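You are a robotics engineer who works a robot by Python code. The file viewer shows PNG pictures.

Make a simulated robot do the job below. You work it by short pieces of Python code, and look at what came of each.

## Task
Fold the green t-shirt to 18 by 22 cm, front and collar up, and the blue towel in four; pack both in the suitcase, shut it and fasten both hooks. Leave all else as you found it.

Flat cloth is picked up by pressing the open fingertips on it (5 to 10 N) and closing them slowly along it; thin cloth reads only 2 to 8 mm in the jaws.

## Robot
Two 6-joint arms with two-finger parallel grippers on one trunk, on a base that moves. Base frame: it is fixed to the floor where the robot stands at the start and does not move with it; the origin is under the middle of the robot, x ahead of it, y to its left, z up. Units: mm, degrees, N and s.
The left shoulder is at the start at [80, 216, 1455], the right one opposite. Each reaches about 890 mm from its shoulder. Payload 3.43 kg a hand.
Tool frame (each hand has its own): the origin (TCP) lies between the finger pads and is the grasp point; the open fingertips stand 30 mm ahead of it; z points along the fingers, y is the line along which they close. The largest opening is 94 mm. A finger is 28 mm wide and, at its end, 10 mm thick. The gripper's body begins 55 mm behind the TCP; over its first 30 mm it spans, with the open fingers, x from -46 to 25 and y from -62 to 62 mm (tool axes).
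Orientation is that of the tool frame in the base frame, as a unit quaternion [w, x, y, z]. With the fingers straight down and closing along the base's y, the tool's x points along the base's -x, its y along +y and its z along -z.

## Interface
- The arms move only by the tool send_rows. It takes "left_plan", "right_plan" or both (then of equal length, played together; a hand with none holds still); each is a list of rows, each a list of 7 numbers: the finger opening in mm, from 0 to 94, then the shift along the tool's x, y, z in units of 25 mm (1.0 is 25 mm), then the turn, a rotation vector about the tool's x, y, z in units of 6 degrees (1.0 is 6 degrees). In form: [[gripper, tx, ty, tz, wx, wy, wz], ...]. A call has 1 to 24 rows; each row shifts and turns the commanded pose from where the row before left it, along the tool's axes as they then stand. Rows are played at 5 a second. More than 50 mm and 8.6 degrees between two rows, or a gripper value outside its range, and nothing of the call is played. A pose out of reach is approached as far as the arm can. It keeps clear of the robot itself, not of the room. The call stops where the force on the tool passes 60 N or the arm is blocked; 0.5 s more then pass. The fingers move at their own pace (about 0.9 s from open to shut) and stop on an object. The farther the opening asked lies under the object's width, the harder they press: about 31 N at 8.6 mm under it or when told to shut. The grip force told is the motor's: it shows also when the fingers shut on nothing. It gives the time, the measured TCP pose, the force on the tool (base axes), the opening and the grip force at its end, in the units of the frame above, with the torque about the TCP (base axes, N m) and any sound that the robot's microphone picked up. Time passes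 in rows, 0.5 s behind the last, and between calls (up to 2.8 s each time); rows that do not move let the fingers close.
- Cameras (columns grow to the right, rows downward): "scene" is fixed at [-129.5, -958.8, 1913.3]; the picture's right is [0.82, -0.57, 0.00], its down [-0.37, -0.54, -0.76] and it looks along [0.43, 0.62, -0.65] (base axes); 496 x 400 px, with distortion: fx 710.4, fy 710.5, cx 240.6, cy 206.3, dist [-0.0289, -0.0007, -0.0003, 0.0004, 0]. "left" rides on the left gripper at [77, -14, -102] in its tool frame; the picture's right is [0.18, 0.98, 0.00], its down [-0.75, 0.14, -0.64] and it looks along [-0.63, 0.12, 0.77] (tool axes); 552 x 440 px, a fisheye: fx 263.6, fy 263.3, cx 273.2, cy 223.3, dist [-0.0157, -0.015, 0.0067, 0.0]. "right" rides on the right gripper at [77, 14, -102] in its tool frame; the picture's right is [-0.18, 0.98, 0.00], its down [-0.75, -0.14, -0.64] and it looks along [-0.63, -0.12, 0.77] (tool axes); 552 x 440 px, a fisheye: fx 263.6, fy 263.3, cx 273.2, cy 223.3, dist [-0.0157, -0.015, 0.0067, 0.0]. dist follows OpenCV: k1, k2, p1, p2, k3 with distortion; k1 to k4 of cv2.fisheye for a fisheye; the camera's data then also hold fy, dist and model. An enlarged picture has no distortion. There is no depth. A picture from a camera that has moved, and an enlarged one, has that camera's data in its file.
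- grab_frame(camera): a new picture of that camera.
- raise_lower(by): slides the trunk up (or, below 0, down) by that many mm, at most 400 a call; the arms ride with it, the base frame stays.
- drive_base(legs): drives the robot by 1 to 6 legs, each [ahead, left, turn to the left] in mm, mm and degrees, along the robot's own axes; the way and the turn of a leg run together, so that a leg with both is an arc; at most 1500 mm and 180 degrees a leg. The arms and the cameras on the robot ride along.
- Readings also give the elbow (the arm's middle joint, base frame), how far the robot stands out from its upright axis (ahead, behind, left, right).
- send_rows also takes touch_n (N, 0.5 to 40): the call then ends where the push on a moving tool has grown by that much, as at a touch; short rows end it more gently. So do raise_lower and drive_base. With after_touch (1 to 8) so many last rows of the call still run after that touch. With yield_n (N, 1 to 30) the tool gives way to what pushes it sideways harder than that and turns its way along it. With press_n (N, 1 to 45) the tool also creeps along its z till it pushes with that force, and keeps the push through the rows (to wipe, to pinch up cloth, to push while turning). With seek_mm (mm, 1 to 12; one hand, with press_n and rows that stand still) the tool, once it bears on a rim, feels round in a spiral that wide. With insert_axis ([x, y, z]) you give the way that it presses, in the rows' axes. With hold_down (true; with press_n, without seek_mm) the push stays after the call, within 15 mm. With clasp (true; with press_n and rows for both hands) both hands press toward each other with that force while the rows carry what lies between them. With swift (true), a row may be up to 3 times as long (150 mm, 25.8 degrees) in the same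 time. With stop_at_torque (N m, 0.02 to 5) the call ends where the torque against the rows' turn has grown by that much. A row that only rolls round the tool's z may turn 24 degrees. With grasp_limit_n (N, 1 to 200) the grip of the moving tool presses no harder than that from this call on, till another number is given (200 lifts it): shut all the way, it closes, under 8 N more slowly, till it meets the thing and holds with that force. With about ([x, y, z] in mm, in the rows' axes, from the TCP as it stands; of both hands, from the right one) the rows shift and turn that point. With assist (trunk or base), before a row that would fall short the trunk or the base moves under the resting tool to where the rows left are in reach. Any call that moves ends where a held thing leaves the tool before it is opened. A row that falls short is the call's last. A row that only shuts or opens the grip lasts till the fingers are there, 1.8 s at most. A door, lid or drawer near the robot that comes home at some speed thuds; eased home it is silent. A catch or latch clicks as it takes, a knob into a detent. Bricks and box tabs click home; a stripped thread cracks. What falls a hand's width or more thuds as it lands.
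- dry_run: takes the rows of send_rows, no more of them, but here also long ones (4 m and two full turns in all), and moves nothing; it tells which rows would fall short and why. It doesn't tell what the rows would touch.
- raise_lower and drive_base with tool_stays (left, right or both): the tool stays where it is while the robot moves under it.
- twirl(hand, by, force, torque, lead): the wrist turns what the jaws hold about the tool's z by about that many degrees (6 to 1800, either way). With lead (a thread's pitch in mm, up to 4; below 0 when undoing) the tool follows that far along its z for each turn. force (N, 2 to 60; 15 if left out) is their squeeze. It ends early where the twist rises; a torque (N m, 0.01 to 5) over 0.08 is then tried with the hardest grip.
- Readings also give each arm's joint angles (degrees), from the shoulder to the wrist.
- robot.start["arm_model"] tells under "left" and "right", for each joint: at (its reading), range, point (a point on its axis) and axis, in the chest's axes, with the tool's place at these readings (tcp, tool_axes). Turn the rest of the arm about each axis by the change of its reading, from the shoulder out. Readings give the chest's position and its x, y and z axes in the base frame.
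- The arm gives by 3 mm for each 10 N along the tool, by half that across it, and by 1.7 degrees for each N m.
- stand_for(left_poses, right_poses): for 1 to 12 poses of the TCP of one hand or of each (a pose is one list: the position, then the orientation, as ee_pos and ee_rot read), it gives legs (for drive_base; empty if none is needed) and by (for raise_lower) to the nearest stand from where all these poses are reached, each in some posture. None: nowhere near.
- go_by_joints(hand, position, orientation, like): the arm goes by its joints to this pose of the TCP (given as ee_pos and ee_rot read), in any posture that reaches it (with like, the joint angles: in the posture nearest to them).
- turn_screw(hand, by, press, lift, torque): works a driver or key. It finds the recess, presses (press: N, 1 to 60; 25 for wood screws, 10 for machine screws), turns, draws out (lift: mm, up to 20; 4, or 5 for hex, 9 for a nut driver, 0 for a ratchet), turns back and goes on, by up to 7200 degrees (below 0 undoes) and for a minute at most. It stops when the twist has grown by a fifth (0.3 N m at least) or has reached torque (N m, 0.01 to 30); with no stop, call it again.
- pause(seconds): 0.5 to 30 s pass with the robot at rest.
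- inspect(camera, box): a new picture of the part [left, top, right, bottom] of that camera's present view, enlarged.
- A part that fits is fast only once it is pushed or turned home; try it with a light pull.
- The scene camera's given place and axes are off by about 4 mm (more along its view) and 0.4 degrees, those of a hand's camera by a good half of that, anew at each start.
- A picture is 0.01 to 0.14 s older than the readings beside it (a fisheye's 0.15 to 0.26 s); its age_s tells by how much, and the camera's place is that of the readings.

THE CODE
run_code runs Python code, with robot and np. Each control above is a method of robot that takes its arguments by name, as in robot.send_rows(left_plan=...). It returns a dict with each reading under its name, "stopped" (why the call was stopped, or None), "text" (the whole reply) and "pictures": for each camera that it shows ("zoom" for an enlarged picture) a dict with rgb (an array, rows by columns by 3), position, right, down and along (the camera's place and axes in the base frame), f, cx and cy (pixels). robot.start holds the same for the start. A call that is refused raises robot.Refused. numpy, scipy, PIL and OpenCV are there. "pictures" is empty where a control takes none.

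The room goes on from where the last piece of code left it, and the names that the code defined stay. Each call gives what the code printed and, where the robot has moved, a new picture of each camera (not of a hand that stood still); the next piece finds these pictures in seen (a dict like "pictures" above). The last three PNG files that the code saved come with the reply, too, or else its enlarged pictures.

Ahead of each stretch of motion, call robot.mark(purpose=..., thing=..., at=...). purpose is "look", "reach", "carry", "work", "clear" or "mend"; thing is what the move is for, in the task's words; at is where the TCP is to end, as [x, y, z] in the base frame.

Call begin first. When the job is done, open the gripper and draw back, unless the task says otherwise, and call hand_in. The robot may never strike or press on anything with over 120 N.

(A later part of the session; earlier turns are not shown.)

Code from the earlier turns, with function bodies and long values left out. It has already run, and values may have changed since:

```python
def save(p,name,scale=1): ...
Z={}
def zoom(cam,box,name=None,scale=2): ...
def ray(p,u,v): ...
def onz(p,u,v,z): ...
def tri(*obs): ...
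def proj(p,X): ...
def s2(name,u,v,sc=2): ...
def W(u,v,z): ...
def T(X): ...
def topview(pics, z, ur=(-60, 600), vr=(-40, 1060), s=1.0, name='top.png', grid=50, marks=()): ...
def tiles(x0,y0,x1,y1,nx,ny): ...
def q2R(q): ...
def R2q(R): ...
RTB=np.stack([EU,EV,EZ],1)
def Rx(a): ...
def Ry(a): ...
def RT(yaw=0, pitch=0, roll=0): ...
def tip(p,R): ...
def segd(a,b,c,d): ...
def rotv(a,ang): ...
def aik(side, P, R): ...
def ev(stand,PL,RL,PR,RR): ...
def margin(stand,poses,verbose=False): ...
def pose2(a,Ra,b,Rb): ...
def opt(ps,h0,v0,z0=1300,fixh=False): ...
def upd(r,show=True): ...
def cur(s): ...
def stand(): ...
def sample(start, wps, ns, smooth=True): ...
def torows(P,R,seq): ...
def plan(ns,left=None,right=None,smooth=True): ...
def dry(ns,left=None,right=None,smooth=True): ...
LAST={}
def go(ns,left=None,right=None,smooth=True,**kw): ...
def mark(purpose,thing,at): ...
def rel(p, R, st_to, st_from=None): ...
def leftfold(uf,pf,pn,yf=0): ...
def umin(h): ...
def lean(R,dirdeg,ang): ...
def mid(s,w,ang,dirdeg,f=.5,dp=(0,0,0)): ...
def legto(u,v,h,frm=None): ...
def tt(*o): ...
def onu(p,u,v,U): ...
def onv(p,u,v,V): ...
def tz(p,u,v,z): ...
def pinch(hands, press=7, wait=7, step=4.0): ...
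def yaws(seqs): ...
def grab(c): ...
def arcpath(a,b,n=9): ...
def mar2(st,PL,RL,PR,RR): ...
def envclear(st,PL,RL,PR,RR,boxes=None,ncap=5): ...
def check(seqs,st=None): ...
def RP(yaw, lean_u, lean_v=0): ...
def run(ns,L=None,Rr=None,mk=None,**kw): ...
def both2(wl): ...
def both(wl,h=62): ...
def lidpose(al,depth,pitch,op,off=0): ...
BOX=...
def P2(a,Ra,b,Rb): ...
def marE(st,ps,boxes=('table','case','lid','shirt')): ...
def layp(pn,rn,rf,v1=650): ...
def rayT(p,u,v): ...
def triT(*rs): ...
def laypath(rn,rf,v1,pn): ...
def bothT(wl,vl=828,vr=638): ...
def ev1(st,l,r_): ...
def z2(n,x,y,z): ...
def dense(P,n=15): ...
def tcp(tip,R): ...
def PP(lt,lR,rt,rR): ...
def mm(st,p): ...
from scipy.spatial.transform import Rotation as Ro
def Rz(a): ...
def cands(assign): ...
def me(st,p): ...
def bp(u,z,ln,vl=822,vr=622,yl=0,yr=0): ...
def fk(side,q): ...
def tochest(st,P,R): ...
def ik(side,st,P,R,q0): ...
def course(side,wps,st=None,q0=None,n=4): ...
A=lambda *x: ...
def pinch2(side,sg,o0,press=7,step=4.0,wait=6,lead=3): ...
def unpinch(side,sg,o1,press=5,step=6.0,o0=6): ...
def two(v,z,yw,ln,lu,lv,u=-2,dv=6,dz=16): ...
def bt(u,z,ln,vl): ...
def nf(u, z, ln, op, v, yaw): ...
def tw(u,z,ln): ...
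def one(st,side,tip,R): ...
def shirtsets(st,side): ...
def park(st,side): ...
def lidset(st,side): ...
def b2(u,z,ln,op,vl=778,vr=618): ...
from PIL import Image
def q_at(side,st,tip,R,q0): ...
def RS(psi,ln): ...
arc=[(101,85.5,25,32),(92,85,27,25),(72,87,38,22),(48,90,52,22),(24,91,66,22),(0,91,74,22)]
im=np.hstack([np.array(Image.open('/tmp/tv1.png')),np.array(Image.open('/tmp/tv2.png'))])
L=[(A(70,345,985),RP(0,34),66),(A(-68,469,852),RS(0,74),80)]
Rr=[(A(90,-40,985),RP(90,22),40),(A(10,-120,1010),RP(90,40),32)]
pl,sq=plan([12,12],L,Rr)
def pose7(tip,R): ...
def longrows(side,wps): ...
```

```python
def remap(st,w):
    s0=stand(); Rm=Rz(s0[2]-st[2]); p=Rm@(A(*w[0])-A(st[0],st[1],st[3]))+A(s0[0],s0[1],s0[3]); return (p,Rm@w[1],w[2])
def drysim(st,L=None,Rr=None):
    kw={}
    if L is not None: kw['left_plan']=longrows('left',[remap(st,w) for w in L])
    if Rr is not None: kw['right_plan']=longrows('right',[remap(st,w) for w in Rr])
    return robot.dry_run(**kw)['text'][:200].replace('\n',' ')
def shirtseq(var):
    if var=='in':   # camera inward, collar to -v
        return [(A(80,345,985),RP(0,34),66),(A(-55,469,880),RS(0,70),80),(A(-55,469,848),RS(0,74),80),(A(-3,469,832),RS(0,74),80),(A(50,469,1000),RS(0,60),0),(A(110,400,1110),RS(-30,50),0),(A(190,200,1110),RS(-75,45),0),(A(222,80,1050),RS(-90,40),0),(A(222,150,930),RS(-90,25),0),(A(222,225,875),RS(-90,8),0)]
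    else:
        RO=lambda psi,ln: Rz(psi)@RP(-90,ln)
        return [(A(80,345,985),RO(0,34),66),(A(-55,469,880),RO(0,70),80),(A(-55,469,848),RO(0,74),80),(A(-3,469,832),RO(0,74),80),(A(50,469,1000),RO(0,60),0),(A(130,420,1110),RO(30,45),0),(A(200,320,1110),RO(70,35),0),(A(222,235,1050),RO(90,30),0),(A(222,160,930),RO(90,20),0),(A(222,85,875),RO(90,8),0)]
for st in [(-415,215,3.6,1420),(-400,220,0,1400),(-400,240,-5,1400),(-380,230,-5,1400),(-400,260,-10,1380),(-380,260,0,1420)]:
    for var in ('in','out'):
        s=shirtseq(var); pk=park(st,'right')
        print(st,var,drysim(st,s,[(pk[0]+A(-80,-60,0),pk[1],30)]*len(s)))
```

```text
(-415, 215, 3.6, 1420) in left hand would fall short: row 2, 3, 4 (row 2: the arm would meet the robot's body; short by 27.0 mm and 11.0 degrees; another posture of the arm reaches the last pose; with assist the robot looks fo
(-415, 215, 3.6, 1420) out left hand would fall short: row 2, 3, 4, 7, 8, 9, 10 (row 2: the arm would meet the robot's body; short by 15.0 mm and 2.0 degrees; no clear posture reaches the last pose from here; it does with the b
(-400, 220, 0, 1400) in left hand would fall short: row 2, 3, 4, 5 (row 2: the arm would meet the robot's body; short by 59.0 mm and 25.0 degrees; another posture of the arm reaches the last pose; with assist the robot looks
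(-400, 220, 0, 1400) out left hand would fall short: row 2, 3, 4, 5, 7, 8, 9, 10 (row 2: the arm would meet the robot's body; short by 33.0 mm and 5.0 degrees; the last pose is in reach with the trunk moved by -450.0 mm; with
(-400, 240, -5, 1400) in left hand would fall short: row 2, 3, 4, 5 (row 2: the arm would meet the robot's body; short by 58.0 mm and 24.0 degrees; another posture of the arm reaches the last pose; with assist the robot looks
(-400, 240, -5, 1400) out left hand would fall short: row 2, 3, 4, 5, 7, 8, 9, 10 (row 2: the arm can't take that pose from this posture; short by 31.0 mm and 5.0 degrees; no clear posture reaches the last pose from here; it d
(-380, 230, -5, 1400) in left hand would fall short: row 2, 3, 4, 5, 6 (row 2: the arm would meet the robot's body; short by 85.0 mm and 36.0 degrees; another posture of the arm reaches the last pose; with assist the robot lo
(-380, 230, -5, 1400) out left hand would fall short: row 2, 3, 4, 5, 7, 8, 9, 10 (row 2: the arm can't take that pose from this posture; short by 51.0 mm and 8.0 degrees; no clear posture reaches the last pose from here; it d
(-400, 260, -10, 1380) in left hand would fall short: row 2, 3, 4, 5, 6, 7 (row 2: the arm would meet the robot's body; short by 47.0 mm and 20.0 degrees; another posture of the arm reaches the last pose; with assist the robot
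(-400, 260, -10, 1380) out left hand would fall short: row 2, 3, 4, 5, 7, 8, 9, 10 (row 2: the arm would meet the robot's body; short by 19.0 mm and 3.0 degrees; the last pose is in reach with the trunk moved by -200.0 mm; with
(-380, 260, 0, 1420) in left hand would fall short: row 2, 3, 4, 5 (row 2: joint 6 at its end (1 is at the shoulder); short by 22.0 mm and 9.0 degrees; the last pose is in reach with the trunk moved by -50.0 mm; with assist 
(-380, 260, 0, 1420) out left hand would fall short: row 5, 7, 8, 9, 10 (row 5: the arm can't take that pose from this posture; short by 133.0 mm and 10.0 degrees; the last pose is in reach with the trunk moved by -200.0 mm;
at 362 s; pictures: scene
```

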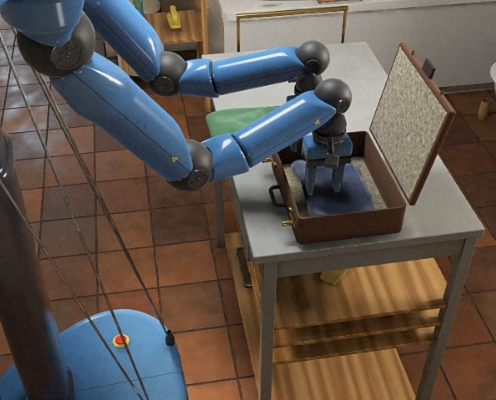

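```python
RO=lambda psi,ln: Rz(psi)@RP(-90,ln)
lay=[(A(222,300,1090),RO(90,40),0),(A(222,235,1045),RO(90,35),0),(A(222,160,935),RO(90,22),0),(A(222,85,872),RO(90,8),0)]
res=[]
for u in (-420,-380,-340,-300):
  for v in (-100,-50,0,50,110):
    for z in (1420,1460,1500):
        st=(u,v,5,z); q=np.array([0,35,0,85,-30,-110,-10.]); wp=0;em=999;err=0
        for w in lay:
            q,e=q_at('left',st,w[0],w[1],q); wp=max(wp,abs(q[5])); em=min(em,q[3]); err=max(err,e)
        res.append((u,v,z,round(wp),round(em),round(err,1)))
for x in res:
    if x[3]<=114 and x[4]>15 and x[5]<1: print(x)
```

```text
(-420, -100, 1420, 106, 40, np.float64(0.0))
(-420, -50, 1420, 109, 34, np.float64(0.0))
(-420, 0, 1420, 111, 19, np.float64(0.0))
(-380, -100, 1420, 111, 58, np.float64(0.0))
(-380, -100, 1460, 106, 48, np.float64(0.0))
(-380, -100, 1500, 101, 32, np.float64(0.0))
(-380, -50, 1420, 113, 55, np.float64(0.0))
(-380, -50, 1460, 109, 44, np.float64(0.0))
(-380, -50, 1500, 104, 23, np.float64(0.0))
(-380, 0, 1460, 112, 36, np.float64(0.0))
(-380, 50, 1460, 114, 16, np.float64(0.0))
(-340, -100, 1420, 114, 71, np.float64(0.0))
(-340, -100, 1460, 109, 63, np.float64(0.0))
(-340, -100, 1500, 104, 53, np.float64(0.0))
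(-340, -50, 1460, 112, 60, np.float64(0.0))
(-340, -50, 1500, 108, 49, np.float64(0.0))
(-340, 0, 1500, 111, 43, np.float64(0.0))
(-340, 50, 1500, 114, 31, np.float64(0.0))
(-300, -100, 1460, 112, 75, np.float64(0.0))
(-300, -100, 1500, 107, 66, np.float64(0.0))
(-300, -50, 1500, 110, 63, np.float64(0.0))
(-300, 0, 1500, 114, 58, np.float64(0.0))
at 362 s; pictures: none, as the robot has not moved
```

```python
import os, glob
print(os.getcwd())
print([(k,np.round(T(p['position'])).tolist()) for k,p in Z.items()])
print(sorted([(round(os.path.getmtime(f))%100000,f) for f in glob.glob('/tmp/*.png')+glob.glob('*.png')]))
```

```text
/workdir/runs/start0
[('a', [-213.0, -1089.0, 1913.0]), ('b', [-139.0, 904.0, 824.0]), ('c', [-137.0, 562.0, 825.0]), ('d', [327.0, 967.0, 1062.0]), ('e', [-213.0, -1089.0, 1913.0]), ('f', [76.0, 843.0, 1009.0]), ('g', [-213.0, -1089.0, 1913.0]), ('h', [-213.0, -1089.0, 1913.0]), ('i', [-121.0, -254.0, 1078.0]), ('tw1', [-213.0, -1089.0, 1913.0]), ('twl', [42.0, 855.0, 1056.0]), ('twr', [-198.0, 543.0, 863.0]), ('tw2', [-213.0, -1089.0, 1913.0]), ('c1', [-213.0, -1089.0, 1913.0]), ('c2', [-213.0, -1089.0, 1913.0]), ('c3', [-198.0, 543.0, 863.0]), ('c4', [104.0, 482.0, 1082.0]), ('l1', [152.0, 294.0, 1064.0]), ('r1', [152.0, -20.0, 1065.0])]
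[(5034, 'g.png'), (5035, 'h.png'), (5036, 'i.png'), (5445, 'f.png'), (8291, 'd.png'), (8501, 'e.png'), (8503, 'top.png'), (8504, 'top2.png'), (8569, 'a.png'), (8572, 'b.png'), (8573, 'c.png'), (9414, '/tmp/now_left.png'), (9414, '/tmp/now_scene.png'), (9415, '/tmp/now_right.png'), (9445, 'tw1.png'), (10843, 'c4.png'), (11373, 'c2.png'), (11626, '/tmp/tvl.png'), (11682, 'twr.png'), (11847, 'c3.png'), (11848, '/tmp/tvr.png'), (11895, 'tw2.png'), (11899, 'twl.png'), (12595, '/tmp/s.png'), (12956, 'c1.png'), (12957, 'l1.png'), (12958, 'r1.png'), (12971, '/tmp/tv1.png'), (12971, '/tmp/tv2.png'), (12972, '/tmp/tv.png')]
at 362 s; pictures: none, as the robot has not moved
```

View /workdir/runs/start0/i.png

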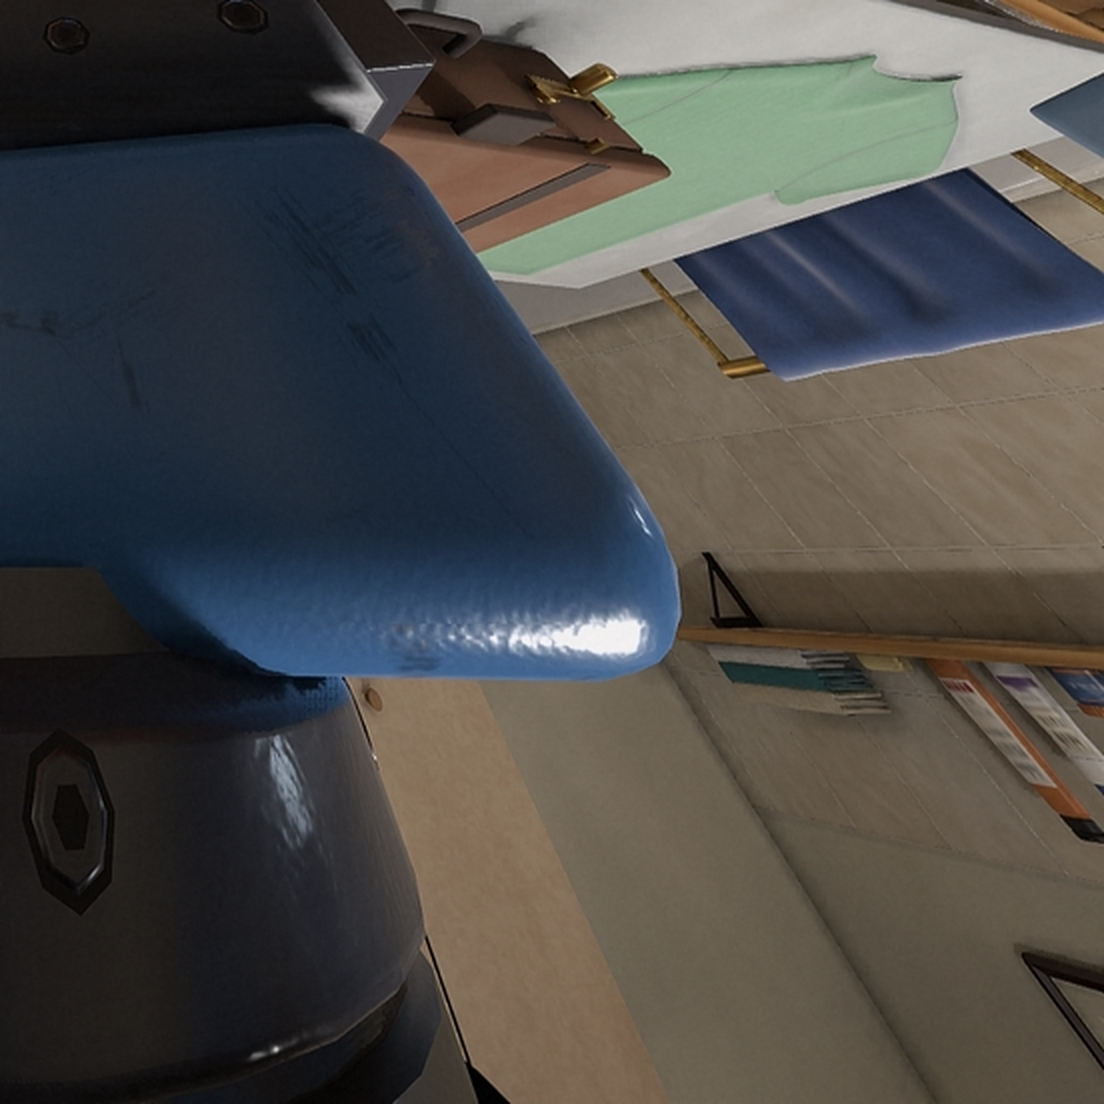

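View /workdir/runs/start0/h.png

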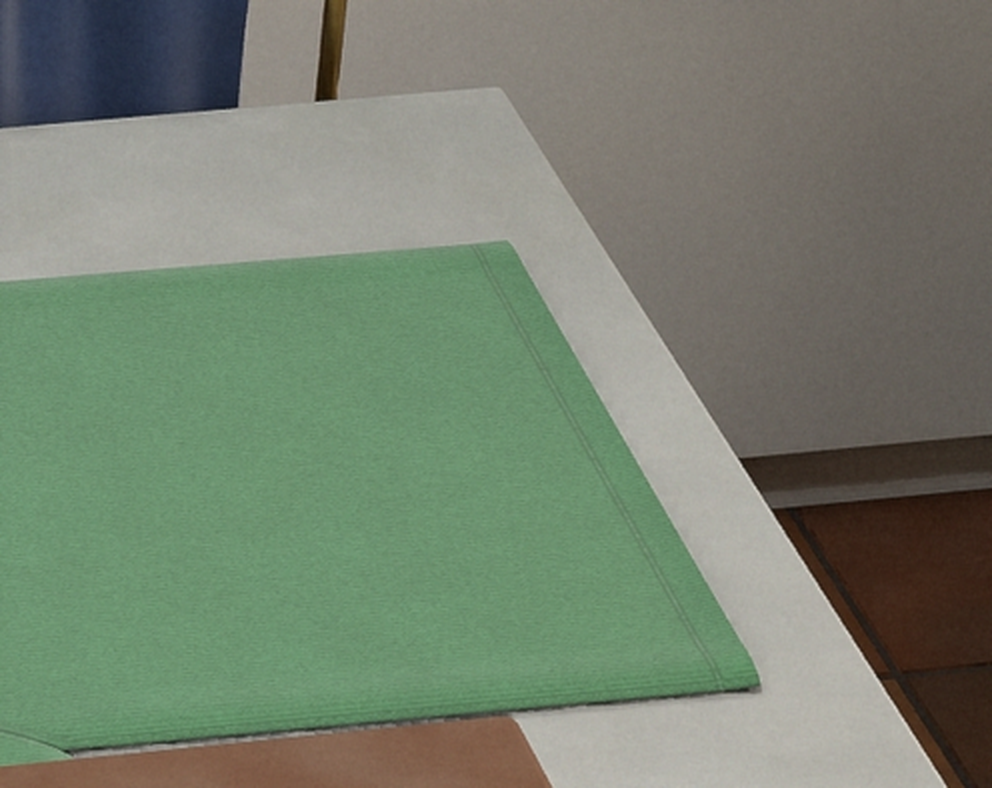

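View /workdir/runs/start0/g.png

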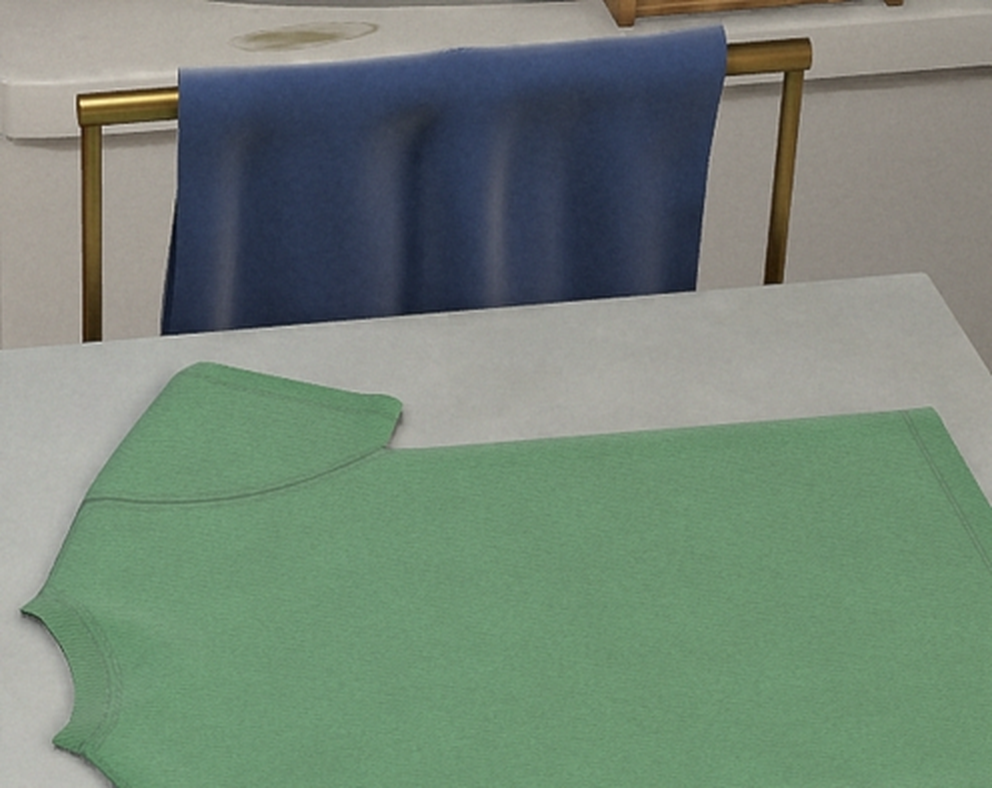

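```python
PIV={'R':(70.,876.,-1),'L':(237.,875.5,1)}
def hookpose(h,th,ln=74,op=22,u=83,psi=0,rad=33,yaw=None,dt=0):
    v0,z0,sg=PIV[h]; a=np.radians(th)
    y=sg*np.clip(90-th,12,75) if yaw is None else yaw
    return (A(u,v0+sg*(rad*np.cos(a)-dt*np.sin(a)),z0+rad*np.sin(a)+dt*np.cos(a)),Rz(psi)@RP(y,ln),op)
def hookseq(psiR=0,psiL=0):
    return [hookpose('R',-14,u=50,psi=psiR),hookpose('R',-14,psi=psiR),hookpose('R',40,psi=psiR),hookpose('R',95,psi=psiR),hookpose('R',95,u=45,psi=psiR),
            hookpose('L',-14,u=45,psi=psiL),hookpose('L',-14,psi=psiL),hookpose('L',40,psi=psiL),hookpose('L',95,psi=psiL),hookpose('L',95,u=45,psi=psiL)]
arcL=[(A(*lidpose(*a)[0]),RP(-90,a[2]),a[3]) for a in arc]
for st in [(-400,-30,5,1420),(-420,-30,3,1420),(-400,-60,0,1420),(-420,-10,3,1400)]:
    pk=park(st,'right'); pk=(pk[0]+A(-80,-60,0),pk[1],30)
    print(st); q,_=q_at('left',st,lay[0][0],lay[0][1],[0,35,0,85,-30,-110,-10.])
    print('  lay',drysim(st,lay,[pk]*len(lay)))
    print('  lid',drysim(st,arcL,[pk]*len(arcL)))
    hs=hookseq(); pr=(A(175,110,916),RP(45,12),0)
    print('  hooks',drysim(st,hs,[pr]*len(hs)))
st=(-400,-30,5,1420)
q,_=q_at('left',st,lay[0][0],lay[0][1],[0,35,0,85,-30,-110,-10.])
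course('left',lay+arcL+hookseq(),st,q);
```

```text
(-400, -30, 5, 1420)
  lay every row is in reach
  lid every row is in reach
  hooks left hand would fall short: row 6, 7 (row 6: joint 6 at its end (1 is at the shoulder); short by 79.0 mm and 34.0 degrees; another posture of the arm reaches the last pose; with assist the robot looks
(-420, -30, 3, 1420)
  lay every row is in reach
  lid every row is in reach
  hooks left hand would fall short: row 6 (row 6: the arm can't take that pose from this posture; short by 78.0 mm and 34.0 degrees; another posture of the arm reaches the last pose; with assist the robot loo
(-400, -60, 0, 1420)
  lay every row is in reach
  lid every row is in reach
  hooks left hand would fall short: row 6, 7, 8, 9, 10 (row 6: the arm can't take that pose from this posture; short by 111.0 mm and 48.0 degrees; no clear posture reaches the last pose from here; it does wit
(-420, -10, 3, 1400)
  lay every row is in reach
  lid every row is in reach
  hooks left hand would fall short: row 6, 7, 8 (row 6: the arm can't take that pose from this posture; short by 62.0 mm and 27.0 degrees; another posture of the arm reaches the last pose; with assist the rob
   left [ 222.  300. 1090.] [  -9.   40.   76.  -44. -112.  -14.] 
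   left [ 222.  235. 1045.] [ -14.   39.   71.  -38. -112.   -5.] 
   left [222. 160. 935.] [ -17.   38.   57.  -22. -100.    9.] 
   left [222.  85. 872.] [-19.  41.  44.  -8. -87.  15.] 
   left [ 397.  152. 1154.] [ -9.  60.  54.  -1. -89. -87.] 
   left [ 357.  152. 1161.] [ -9.  52.  72.  -2. -97. -87.] 
   left [ 270.  152. 1149.] [-10.  31. 105.  -3. -98. -87.] 
   left [ 179.  152. 1097.] [-12.   5. 125.  -5. -79. -85.] 
   left [ 116.  152. 1014.] [-14. -17. 122. -13. -40. -76.] 
   left [ 91. 152. 912.] [-16. -21. 101. -60. -12. -28.] 
   left [ 50.  38. 868.] [-48. -17.  89. -85. -41.  23.] 
   left [ 83.  38. 868.] [-43. -13.  86. -85. -36.  21.] 
   left [ 83.  45. 897.] [-42. -15.  94. -78. -36.  37.] 
   left [ 83.  73. 909.] [-36. -18.  98. -75. -31.  70.] 
   left [ 45.  73. 909.] [-42. -23. 102. -78. -36.  75.] 
   left [ 45. 269. 868.] [ 21. -24.  94. -86.  25. 153.] 
   left [ 83. 269. 868.] [ 16. -19.  91. -88.  21. 157.] 
   left [ 83. 262. 897.] [  15.  -21.   98. -102.   19.  147.] 
   left [ 83. 234. 908.] [   7.  -22.  101. -114.   13.  123.] 
   left [ 45. 234. 908.] [  10.  -28.  105. -102.   15.  111.]
at 362 s; pictures: scene
```

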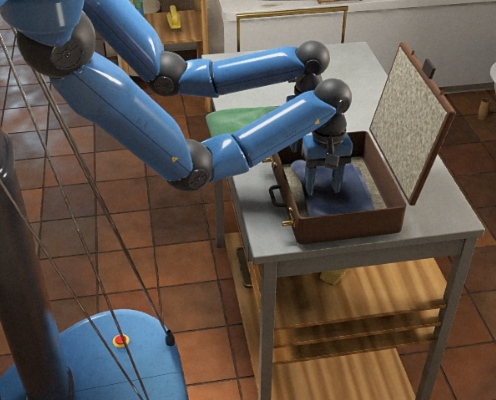

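```python
def hookseq(psiR=0,psiL=0,ln=70):
    o=[]
    for h,ps in (('R',psiR),('L',psiL)):
        s=[hookpose(h,t,ln=ln,psi=ps) for t in (-14,40,95)]
        bk=lambda w:(w[0]-40*w[1][:,2],w[1],w[2])
        o+=[bk(s[0])]+s+[bk(s[-1])]
    return o
st=(-405,-35,4,1420)
q,_=q_at('left',st,arcL[-1][0],RP(-90,66),[-16,-21,0,101,-30,-20,-60.])
for pr_,pl_,ln in [(0,20,66),(0,15,60)]:
    hs=hookseq(pr_,pl_,ln); print(pr_,pl_,ln); course('left',hs,st,q,n=8)
    pr=(A(175,110,916),RP(45,12),0)
    print('  hooks',drysim(st,hs,[pr]*len(hs)))
grip=[(A(60,469,985),RO(0,34),66),(A(-55,469,880),RO(0,68),80),(A(-55,469,848),RO(0,74),80),(A(-3,469,832),RO(0,74),80),(A(40,469,950),RO(0,62),0),(A(90,469,1060),RO(0,45),0),(A(100,469,1095),RO(45,42),0),(A(110,469,1095),RO(90,40),0)]
for st in [(-520,250,4,1420),(-560,220,4,1420),(-540,260,4,1420),(-600,200,4,1420),(-560,150,15,1420)]:
    pk=park(st,'right'); pk=(pk[0]+A(-80,-60,0),pk[1],30)
    print(st,drysim(st,grip,[pk]*len(grip)))
    q,_=q_at('left',st,grip[0][0],grip[0][1],[0,10,0,100,0,-90,-90.]); course('left',grip,st,q)
```

```text
0 20 66
   left [ 46.  38. 884.] [-45. -19. 100. -64. -42.   1.] 
   left [ 83.  38. 868.] [-39. -14.  93. -64. -36.  -0.] 
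   left [ 83.  45. 897.] [-38. -15. 100. -57. -37.  16.] 
   left [ 83.  73. 909.] [-32. -18. 104. -51. -34.  46.] 
   left [ 46.  73. 925.] [-37. -23. 111. -54. -38.  50.] 
   left [ 49. 257. 884.] [ -5. -25. 104. -54. -24. 135.] 
   left [ 83. 269. 868.] [ -1. -19.  97. -51. -20. 132.] 
   left [ 83. 262. 897.] [ -3. -20. 103. -45. -25. 100.] 
   left [ 83. 234. 908.] [-10. -20. 105. -50. -32.  69.] 
   left [ 49. 222. 925.] [-15. -26. 112. -53. -36.  73.] 
  hooks every row is in reach
0 15 60
   left [ 48.  38. 888.] [-43. -18. 104. -50. -45. -13.] 
   left [ 83.  38. 868.] [-38. -13.  97. -49. -39. -14.] 
   left [ 83.  45. 897.] [-37. -15. 103. -44. -42.   4.] 
   left [ 83.  73. 909.] [-31. -17. 107. -38. -40.  34.] 
   left [ 48.  73. 929.] [-35. -22. 114. -40. -44.  36.] 
   left [ 50. 260. 888.] [  2. -25. 109. -18. -25.  95.] 
   left [ 83. 269. 868.] [  4. -19. 101. -16. -23.  94.] 
   left [ 83. 262. 897.] [  2. -20. 107. -16. -29.  69.] 
   left [ 83. 234. 908.] [ -5. -20. 109. -26. -33.  43.] 
   left [ 50. 225. 928.] [ -8. -26. 117. -29. -36.  46.] 
  hooks every row is in reach
(-520, 250, 4, 1420) left hand would fall short: row 3, 4, 8 (row 3: the arm can't take that pose from this posture; short by 18.0 mm and 3.0 degrees; the last pose is in reach with the trunk moved by 50.0 mm; with assist
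   left [ 60. 469. 985.] [ -4.   8. 110.  -0. -83. -90.] 
   left [-55. 469. 880.] [ -4. -25. 102.  -3.  -9. -87.] 
   left [-55. 469. 848.] [ -5. -22.  89.   4.   7. -94.] 
   left [ -3. 469. 832.] [ -4. -14.  80.   3.   8. -93.] 
   left [ 40. 469. 950.] [ -4. -11. 108.  -0. -35. -89.] 
   left [  90.  469. 1060.] [ -4.  10. 116.  -0. -81. -90.] 
   left [ 100.  469. 1095.] [ -18.   24.  103.  -36. -100.  -46.] 
   left [ 110.  469. 1095.] [ -19.   44.   69.  -44. -117.   -4.] 
(-560, 220, 4, 1420) left hand would fall short: row 3, 4 (row 3: joint 6 at its end (1 is at the shoulder); short by 12.0 mm and 2.0 degrees; another posture of the arm reaches the last pose; with assist the robot looks 
   left [ 60. 469. 985.] [ -0.  14. 102.   2. -81. -93.] 
   left [-55. 469. 880.] [   3.  -19.   98.   31.  -13. -123.] 
   left [-55. 469. 848.] [   3.  -16.   85.  125.   -9. -217.] 
   left [ -3. 469. 832.] [   2.   -7.   74.  141.   -9. -233.] 
   left [ 40. 469. 950.] [  1.  -4. 102.   7. -36. -98.] 
   left [  90.  469. 1060.] [ -0.  16. 108.   3. -79. -93.] 
   left [ 100.  469. 1095.] [-14.  29.  95. -33. -96. -47.] 
   left [ 110.  469. 1095.] [ -15.   50.   56.  -42. -110.   -3.] 
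(-540, 260, 4, 1420) left hand would fall short: row 3, 4, 5, 6, 7 (row 3: the arm can't take that pose from this posture; short by 19.0 mm and 3.0 degrees; another posture of the arm reaches the last pose; with assist th
   left [ 60. 469. 985.] [ -6.  11. 106.  -1. -83. -89.] 
   left [-55. 469. 880.] [ -7. -22. 100. -17. -11. -72.] 
   left [-55. 469. 848.] [  -7.  -19.   87. -151.   -7.   62.] 
   left [ -3. 469. 832.] [  -7.  -11.   77. -160.   -8.   71.] 
   left [ 40. 469. 950.] [  -6.   -8.  105. -183.   35.   94.] 
   left [  90.  469. 1060.] [  -6.   13.  112. -181.   80.   91.] 
   left [ 100.  469. 1095.] [ -19.   27.   98. -216.   99.  136.] 
   left [ 110.  469. 1095.] [ -20.   48.   61. -223.  114.  179.] 
(-600, 200, 4, 1420) left hand would fall short: row 3, 4 (row 3: joint 6 at its end (1 is at the shoulder); short by 10.0 mm and 2.0 degrees; another posture of the arm reaches the last pose; with assist the robot looks 
   left [ 60. 469. 985.] [  2.  20.  92.   3. -79. -96.] 
   left [-55. 469. 880.] [   6.  -12.   92.   38.  -16. -131.] 
   left [-55. 469. 848.] [   7.  -10.   80.  110.  -11. -204.] 
   left [ -3. 469. 832.] [   5.   -0.   67.  130.  -11. -223.] 
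   left [ 40. 469. 950.] [   3.    2.   94.   11.  -36. -103.] 
   left [  90.  469. 1060.] [  2.  22.  99.   4. -76. -95.] 
   left [ 100.  469. 1095.] [-11.  34.  86. -32. -91. -47.] 
   left [ 110.  469. 1095.] [ -13.   61.   36.  -40. -101.    3.] 
(-560, 150, 15, 1420) left hand would fall short: row 3, 4 (row 3: joint 6 at its end (1 is at the shoulder); short by 13.0 mm and 3.0 degrees; another posture of the arm reaches the last pose; with assist the robot looks 
   left [ 60. 469. 985.] [  -4.   21.   90.    6.  -78. -100.] 
   left [-55. 469. 880.] [   4.  -10.   90.   53.  -22. -148.] 
   left [-55. 469. 848.] [   4.   -8.   78.   99.  -19. -195.] 
   left [ -3. 469. 832.] [   1.    2.   65.  114.  -17. -210.] 
   left [ 40. 469. 950.] [  -1.    4.   92.   20.  -37. -113.] 
   left [  90.  469. 1060.] [  -4.   23.   96.    8.  -75. -100.] 
   left [ 100.  469. 1095.] [-17.  34.  86. -29. -89. -51.] 
   left [ 110.  469. 1095.] [-20.  60.  38. -40. -99.  -1.]
at 362 s; pictures: scene
```

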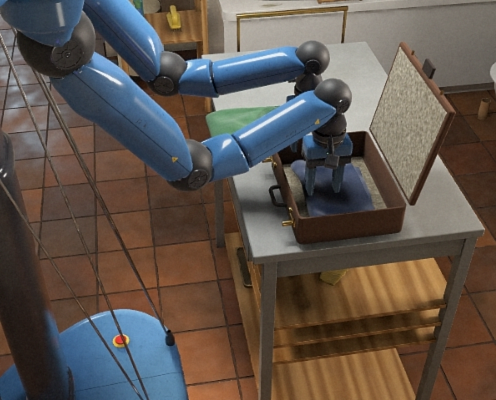

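```python
def gripseq(ln): 
    R_=RO(0,ln); g=A(-3,469,832)
    return [(A(30,469,975),RO(0,40),66),(A(-48,469,880),RO(0,ln-3),86),(A(-42,469,845),R_,86),(g,R_,86),(A(25,469,930),RO(0,ln-6),0),(A(90,469,1060),RO(0,45),0)]
for ln in (60,66):
  for st in [(-540,160,4,1420),(-540,200,4,1420),(-520,320,4,1420),(-540,340,4,1420),(-520,240,4,1350),(-520,200,4,1350)]:
    g=gripseq(ln); pk=park(st,'right'); pk=(pk[0]+A(-80,-60,0),pk[1],30)
    print(ln,st,drysim(st,g,[pk]*len(g))[:110])
    q,_=q_at('left',st,g[0][0],g[0][1],[0,10,0,100,0,-90,-90.]); course('left',g[1:4],st,q,n=8)
```

```text
60 (-540, 160, 4, 1420) every row is in reach
   left [-48. 469. 880.] [  17.  -17.  103.   31.  -36. -128.] 
   left [-42. 469. 845.] [  17.  -15.   94.   43.  -27. -141.] 
   left [ -3. 469. 832.] [  14.   -9.   86.   42.  -24. -138.] 
60 (-540, 200, 4, 1420) every row is in reach
   left [-48. 469. 880.] [   8.  -18.  105.   19.  -31. -113.] 
   left [-42. 469. 845.] [   8.  -17.   95.   29.  -21. -123.] 
   left [ -3. 469. 832.] [   6.  -10.   87.   27.  -19. -121.] 
60 (-520, 320, 4, 1420) every row is in reach
   left [-48. 469. 880.] [-23. -20. 106. -29. -34. -55.] 
   left [-42. 469. 845.] [-23. -19.  97. -41. -25. -42.] 
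   left [ -3. 469. 832.] [-20. -12.  89. -39. -22. -45.] 
60 (-540, 340, 4, 1420) every row is in reach
   left [-48. 469. 880.] [-26. -16. 103. -32. -36. -51.] 
   left [-42. 469. 845.] [-26. -15.  94. -44. -28. -38.] 
   left [ -3. 469. 832.] [-23.  -9.  86. -42. -24. -41.] 
60 (-520, 240, 4, 1350) every row is in reach
   left [-48. 469. 880.] [ -2. -23. 121.   3. -41. -93.] 
   left [-42. 469. 845.] [ -2. -23. 112.   4. -30. -95.] 
   left [ -3. 469. 832.] [ -2. -17. 105.   3. -29. -94.] 
60 (-520, 200, 4, 1350) every row is in reach
   left [-48. 469. 880.] [   9.  -22.  120.   16.  -43. -109.] 
   left [-42. 469. 845.] [   9.  -22.  112.   21.  -32. -115.] 
   left [ -3. 469. 832.] [   7.  -16.  105.   19.  -31. -112.] 
66 (-540, 160, 4, 1420) every row is in reach
   left [-48. 469. 880.] [  18.  -18.  100.   44.  -29. -141.] 
   left [-42. 469. 845.] [  18.  -15.   90.   64.  -22. -162.] 
   left [ -3. 469. 832.] [  15.   -9.   82.   66.  -19. -162.] 
66 (-540, 200, 4, 1420) every row is in reach
   left [-48. 469. 880.] [   9.  -20.  102.   30.  -23. -124.] 
   left [-42. 469. 845.] [   8.  -17.   91.   53.  -14. -148.] 
   left [ -3. 469. 832.] [   7.  -11.   83.   54.  -12. -148.] 
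66 (-520, 320, 4, 1420) every row is in reach
   left [-48. 469. 880.] [-24. -21. 103. -43. -26. -41.] 
   left [-42. 469. 845.] [-24. -19.  93. -64. -20. -19.] 
   left [ -3. 469. 832.] [-21. -13.  85. -65. -17. -19.] 
66 (-540, 340, 4, 1420) every row is in reach
   left [-48. 469. 880.] [-27. -18. 100. -45. -29. -38.] 
   left [-42. 469. 845.] [-27. -15.  90. -65. -23. -18.] 
   left [ -3. 469. 832.] [-24.  -9.  82. -66. -20. -17.] 
66 (-520, 240, 4, 1350) every row is in reach
   left [-48. 469. 880.] [ -2. -25. 118.   4. -30. -95.] 
   left [-42. 469. 845.] [ -2. -24. 109.   7. -19. -97.] 
   left [ -3. 469. 832.] [ -2. -18. 102.   6. -19. -96.] 
66 (-520, 200, 4, 1350) every row is in reach
   left [-48. 469. 880.] [  10.  -24.  118.   23.  -33. -116.] 
   left [-42. 469. 845.] [  10.  -23.  109.   33.  -23. -126.] 
   left [ -3. 469. 832.] [   7.  -17.  102.   29.  -22. -122.]
at 362 s; pictures: scene
```

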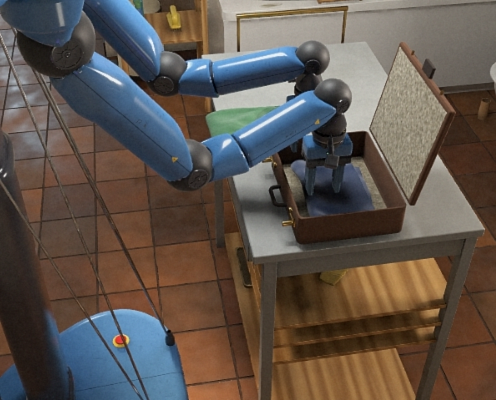

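```python
for X in [(40,-230,1000),(-110,-230,1180),(-330,-250,1060)]: print(proj(seen['scene'] if 'scene' in seen else LAST['scene'],np.array([W(*X)])))
mark('reach','green t-shirt',(41,271,962))
r=robot.drive_base(legs=[legto(-540,165,3.6)]); upd(r)
R_=RO(0,64)
L=[(A(-10,400,955),RO(0,36),70),(A(-62,469,868),R_,86)]
Rr=[(A(-20,30,965),RP(90,20),25),(A(-70,-30,1000),RP(90,35),0)]
course('left',L); course('right',Rr)
pl,sq=plan([6,5],L,Rr); check(sq); print(robot.dry_run(**pl)['text'])
print(np.array([p+30*r[:,2] for p,r,o in sq['left']]).round())
```

```text
[[300.4 269.7]]
[[214.9 202. ]]
[[ 86.1 279.6]]
stopped: None | t 363.5
  left tip [ 40.  274.3 932.9] z [-0.01, -0.0, -1.0] y [1.0, 0.01, -0.01] F [ 0.7 -0.  -2.4] op 48.5 gf 0.0
  right tip [ 38.6 113.3 934.2] z [-0.01, 0.0, -1.0] y [-1.0, 0.0, 0.01] F [0.5 0.2 1.2] op 48.0 gf 0.1
  stand [-538.6  167.8    3.4 1419.7]
   left [-10. 400. 955.] [ -1.  -3. 116.   1. -77. -92.] 
   left [-62. 469. 868.] [  19.  -20.   99.   51.  -26. -148.] 
   right [-20.  30. 965.] [  -8.    4.  116.   -4. -100.  -80.] 
   right [ -70.  -30. 1000.] [  0. -14. 135.  -2. -86. -87.] 
L short -137 wp 104 elb 1056 | R short -140 wp 107 elb 1055 | clear 104 env (96, 'left', 2, 'shirt', 11)
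every row is in reach
[[ 33. 299. 942.]
 [ 25. 322. 948.]
 [ 17. 343. 952.]
 [  8. 364. 954.]
 [ -1. 383. 955.]
 [-10. 400. 955.]
 [-20. 416. 950.]
 [-30. 431. 937.]
 [-40. 445. 918.]
 [-51. 458. 894.]
 [-62. 469. 868.]]
at 364 s; pictures: scene, right, left
```

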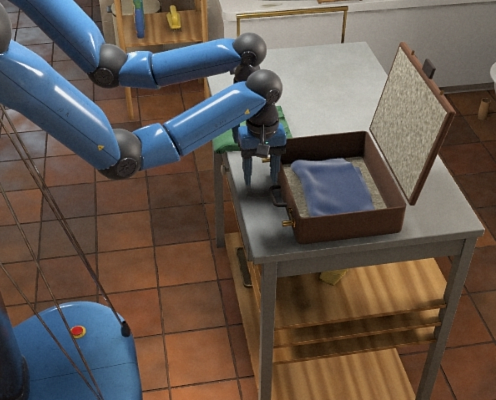

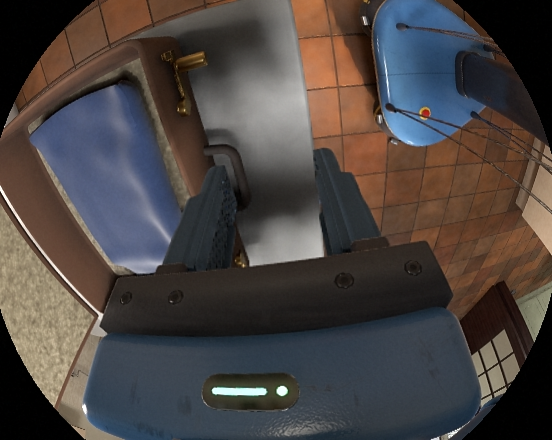

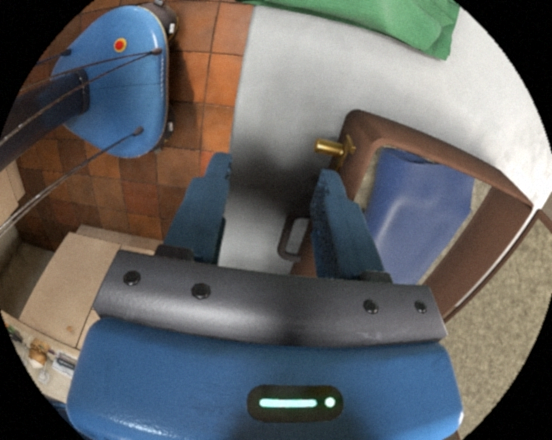

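```python
zoom('right',(140,25,240,125),'hkR'); zoom('left',(290,95,390,195),'hkL'); zoom('scene',(235,130,335,240),'hkS')
```

```text
at 364 s; pictures: hkR.png, hkL.png, hkS.png
```

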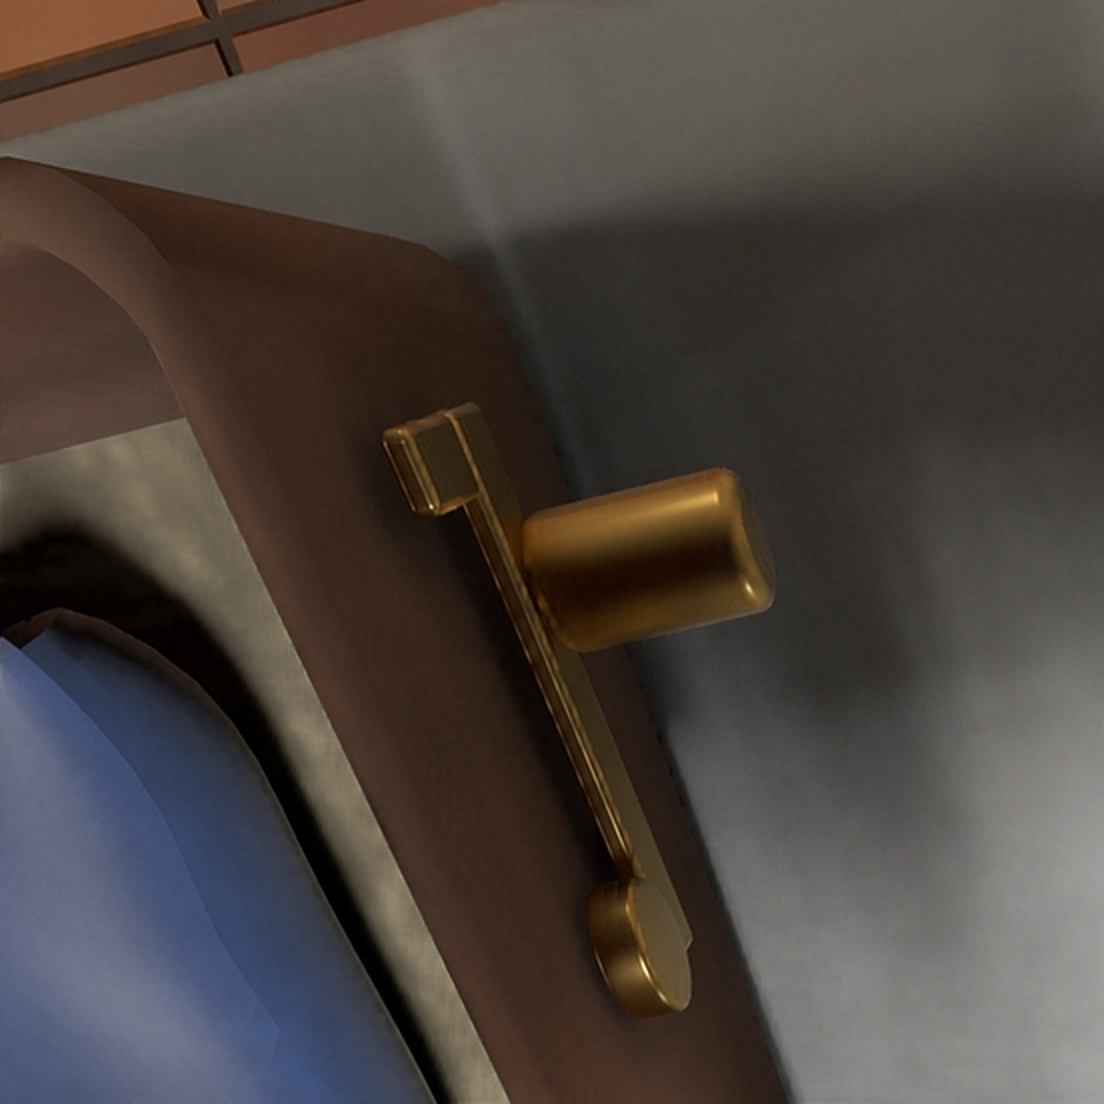

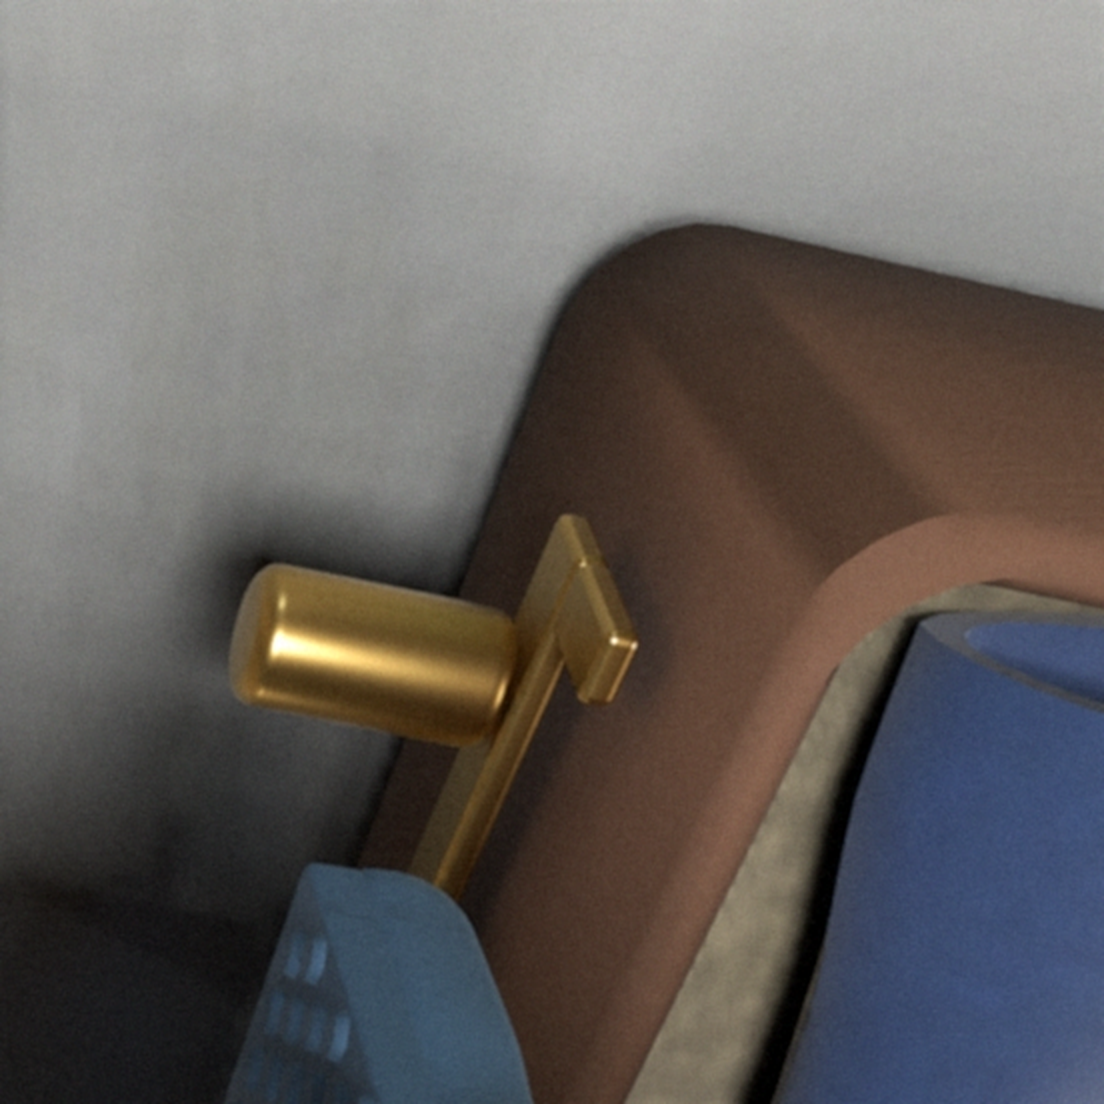

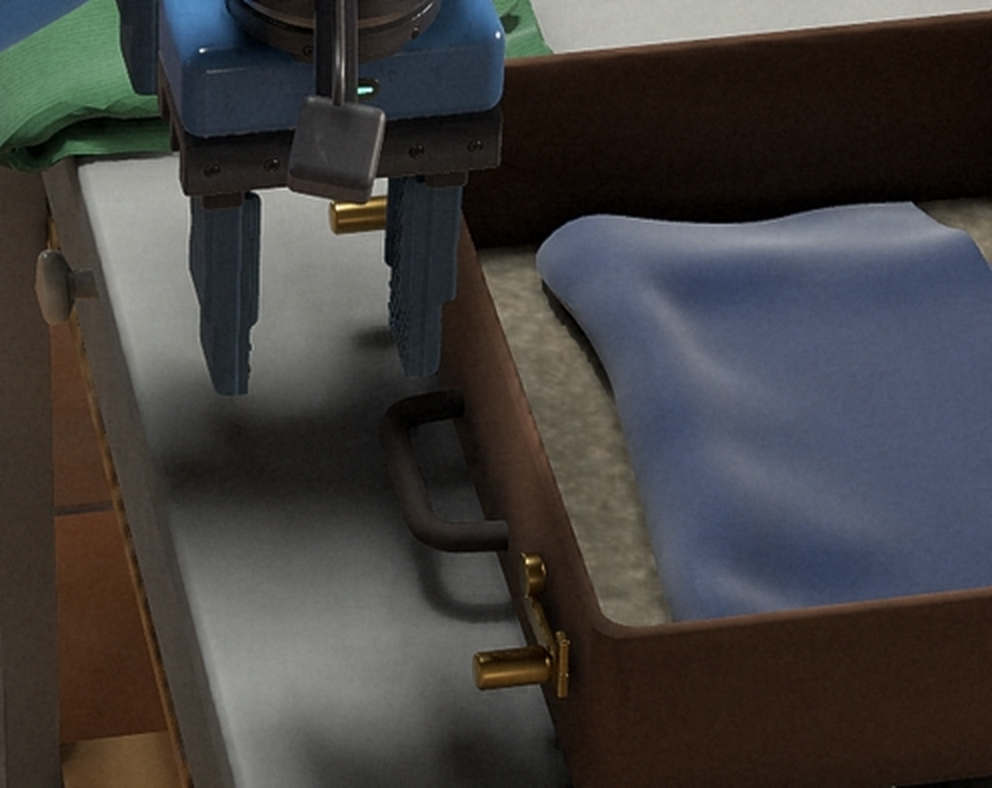

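```python
L=[(A(-10,400,955),RO(0,36),70),(A(-64,469,862),RO(0,64),86)]
Rr=[(A(-20,30,965),RP(90,20),25),(A(-80,-30,1000),RP(90,35),0)]
r=run([6,5],L,Rr,('reach','green t-shirt'))
zoom('scene',(170,70,320,190),'c1'); zoom('left',(140,10,460,300),'l1')
```

```text
L short -137 wp 104 elb 1056 | R short -139 wp 107 elb 1056 | clear 104 env (95, 'left', 2, 'shirt', 11)
stopped: None | t 366.8
  left tip [-63.4 467.9 862.2] z [0.9, -0.0, -0.44] y [0.44, 0.0, 0.9] F [ 1.7 -0.   1.7] op 86.4 gf 0.0
  right tip [-79.1 -30.6 999.7] z [0.57, 0.01, -0.82] y [-0.82, 0.0, -0.57] F [0.7 2.4 0.2] op 0.0 gf 23.9
  stand [-538.2  167.7    3.4 1419.7]
   {"left joints allow a turn about the tool's z of": [20.0, -320.0], "right joints allow a turn about the tool's z of": [260.0, -80.0]}
  # left joints allow a turn about the tool's z of: [20.0, -320.0]
  # right joints allow a turn about the tool's z of: [260.0, -80.0]
at 367 s; pictures: scene, right, left, c1.png, l1.png
```

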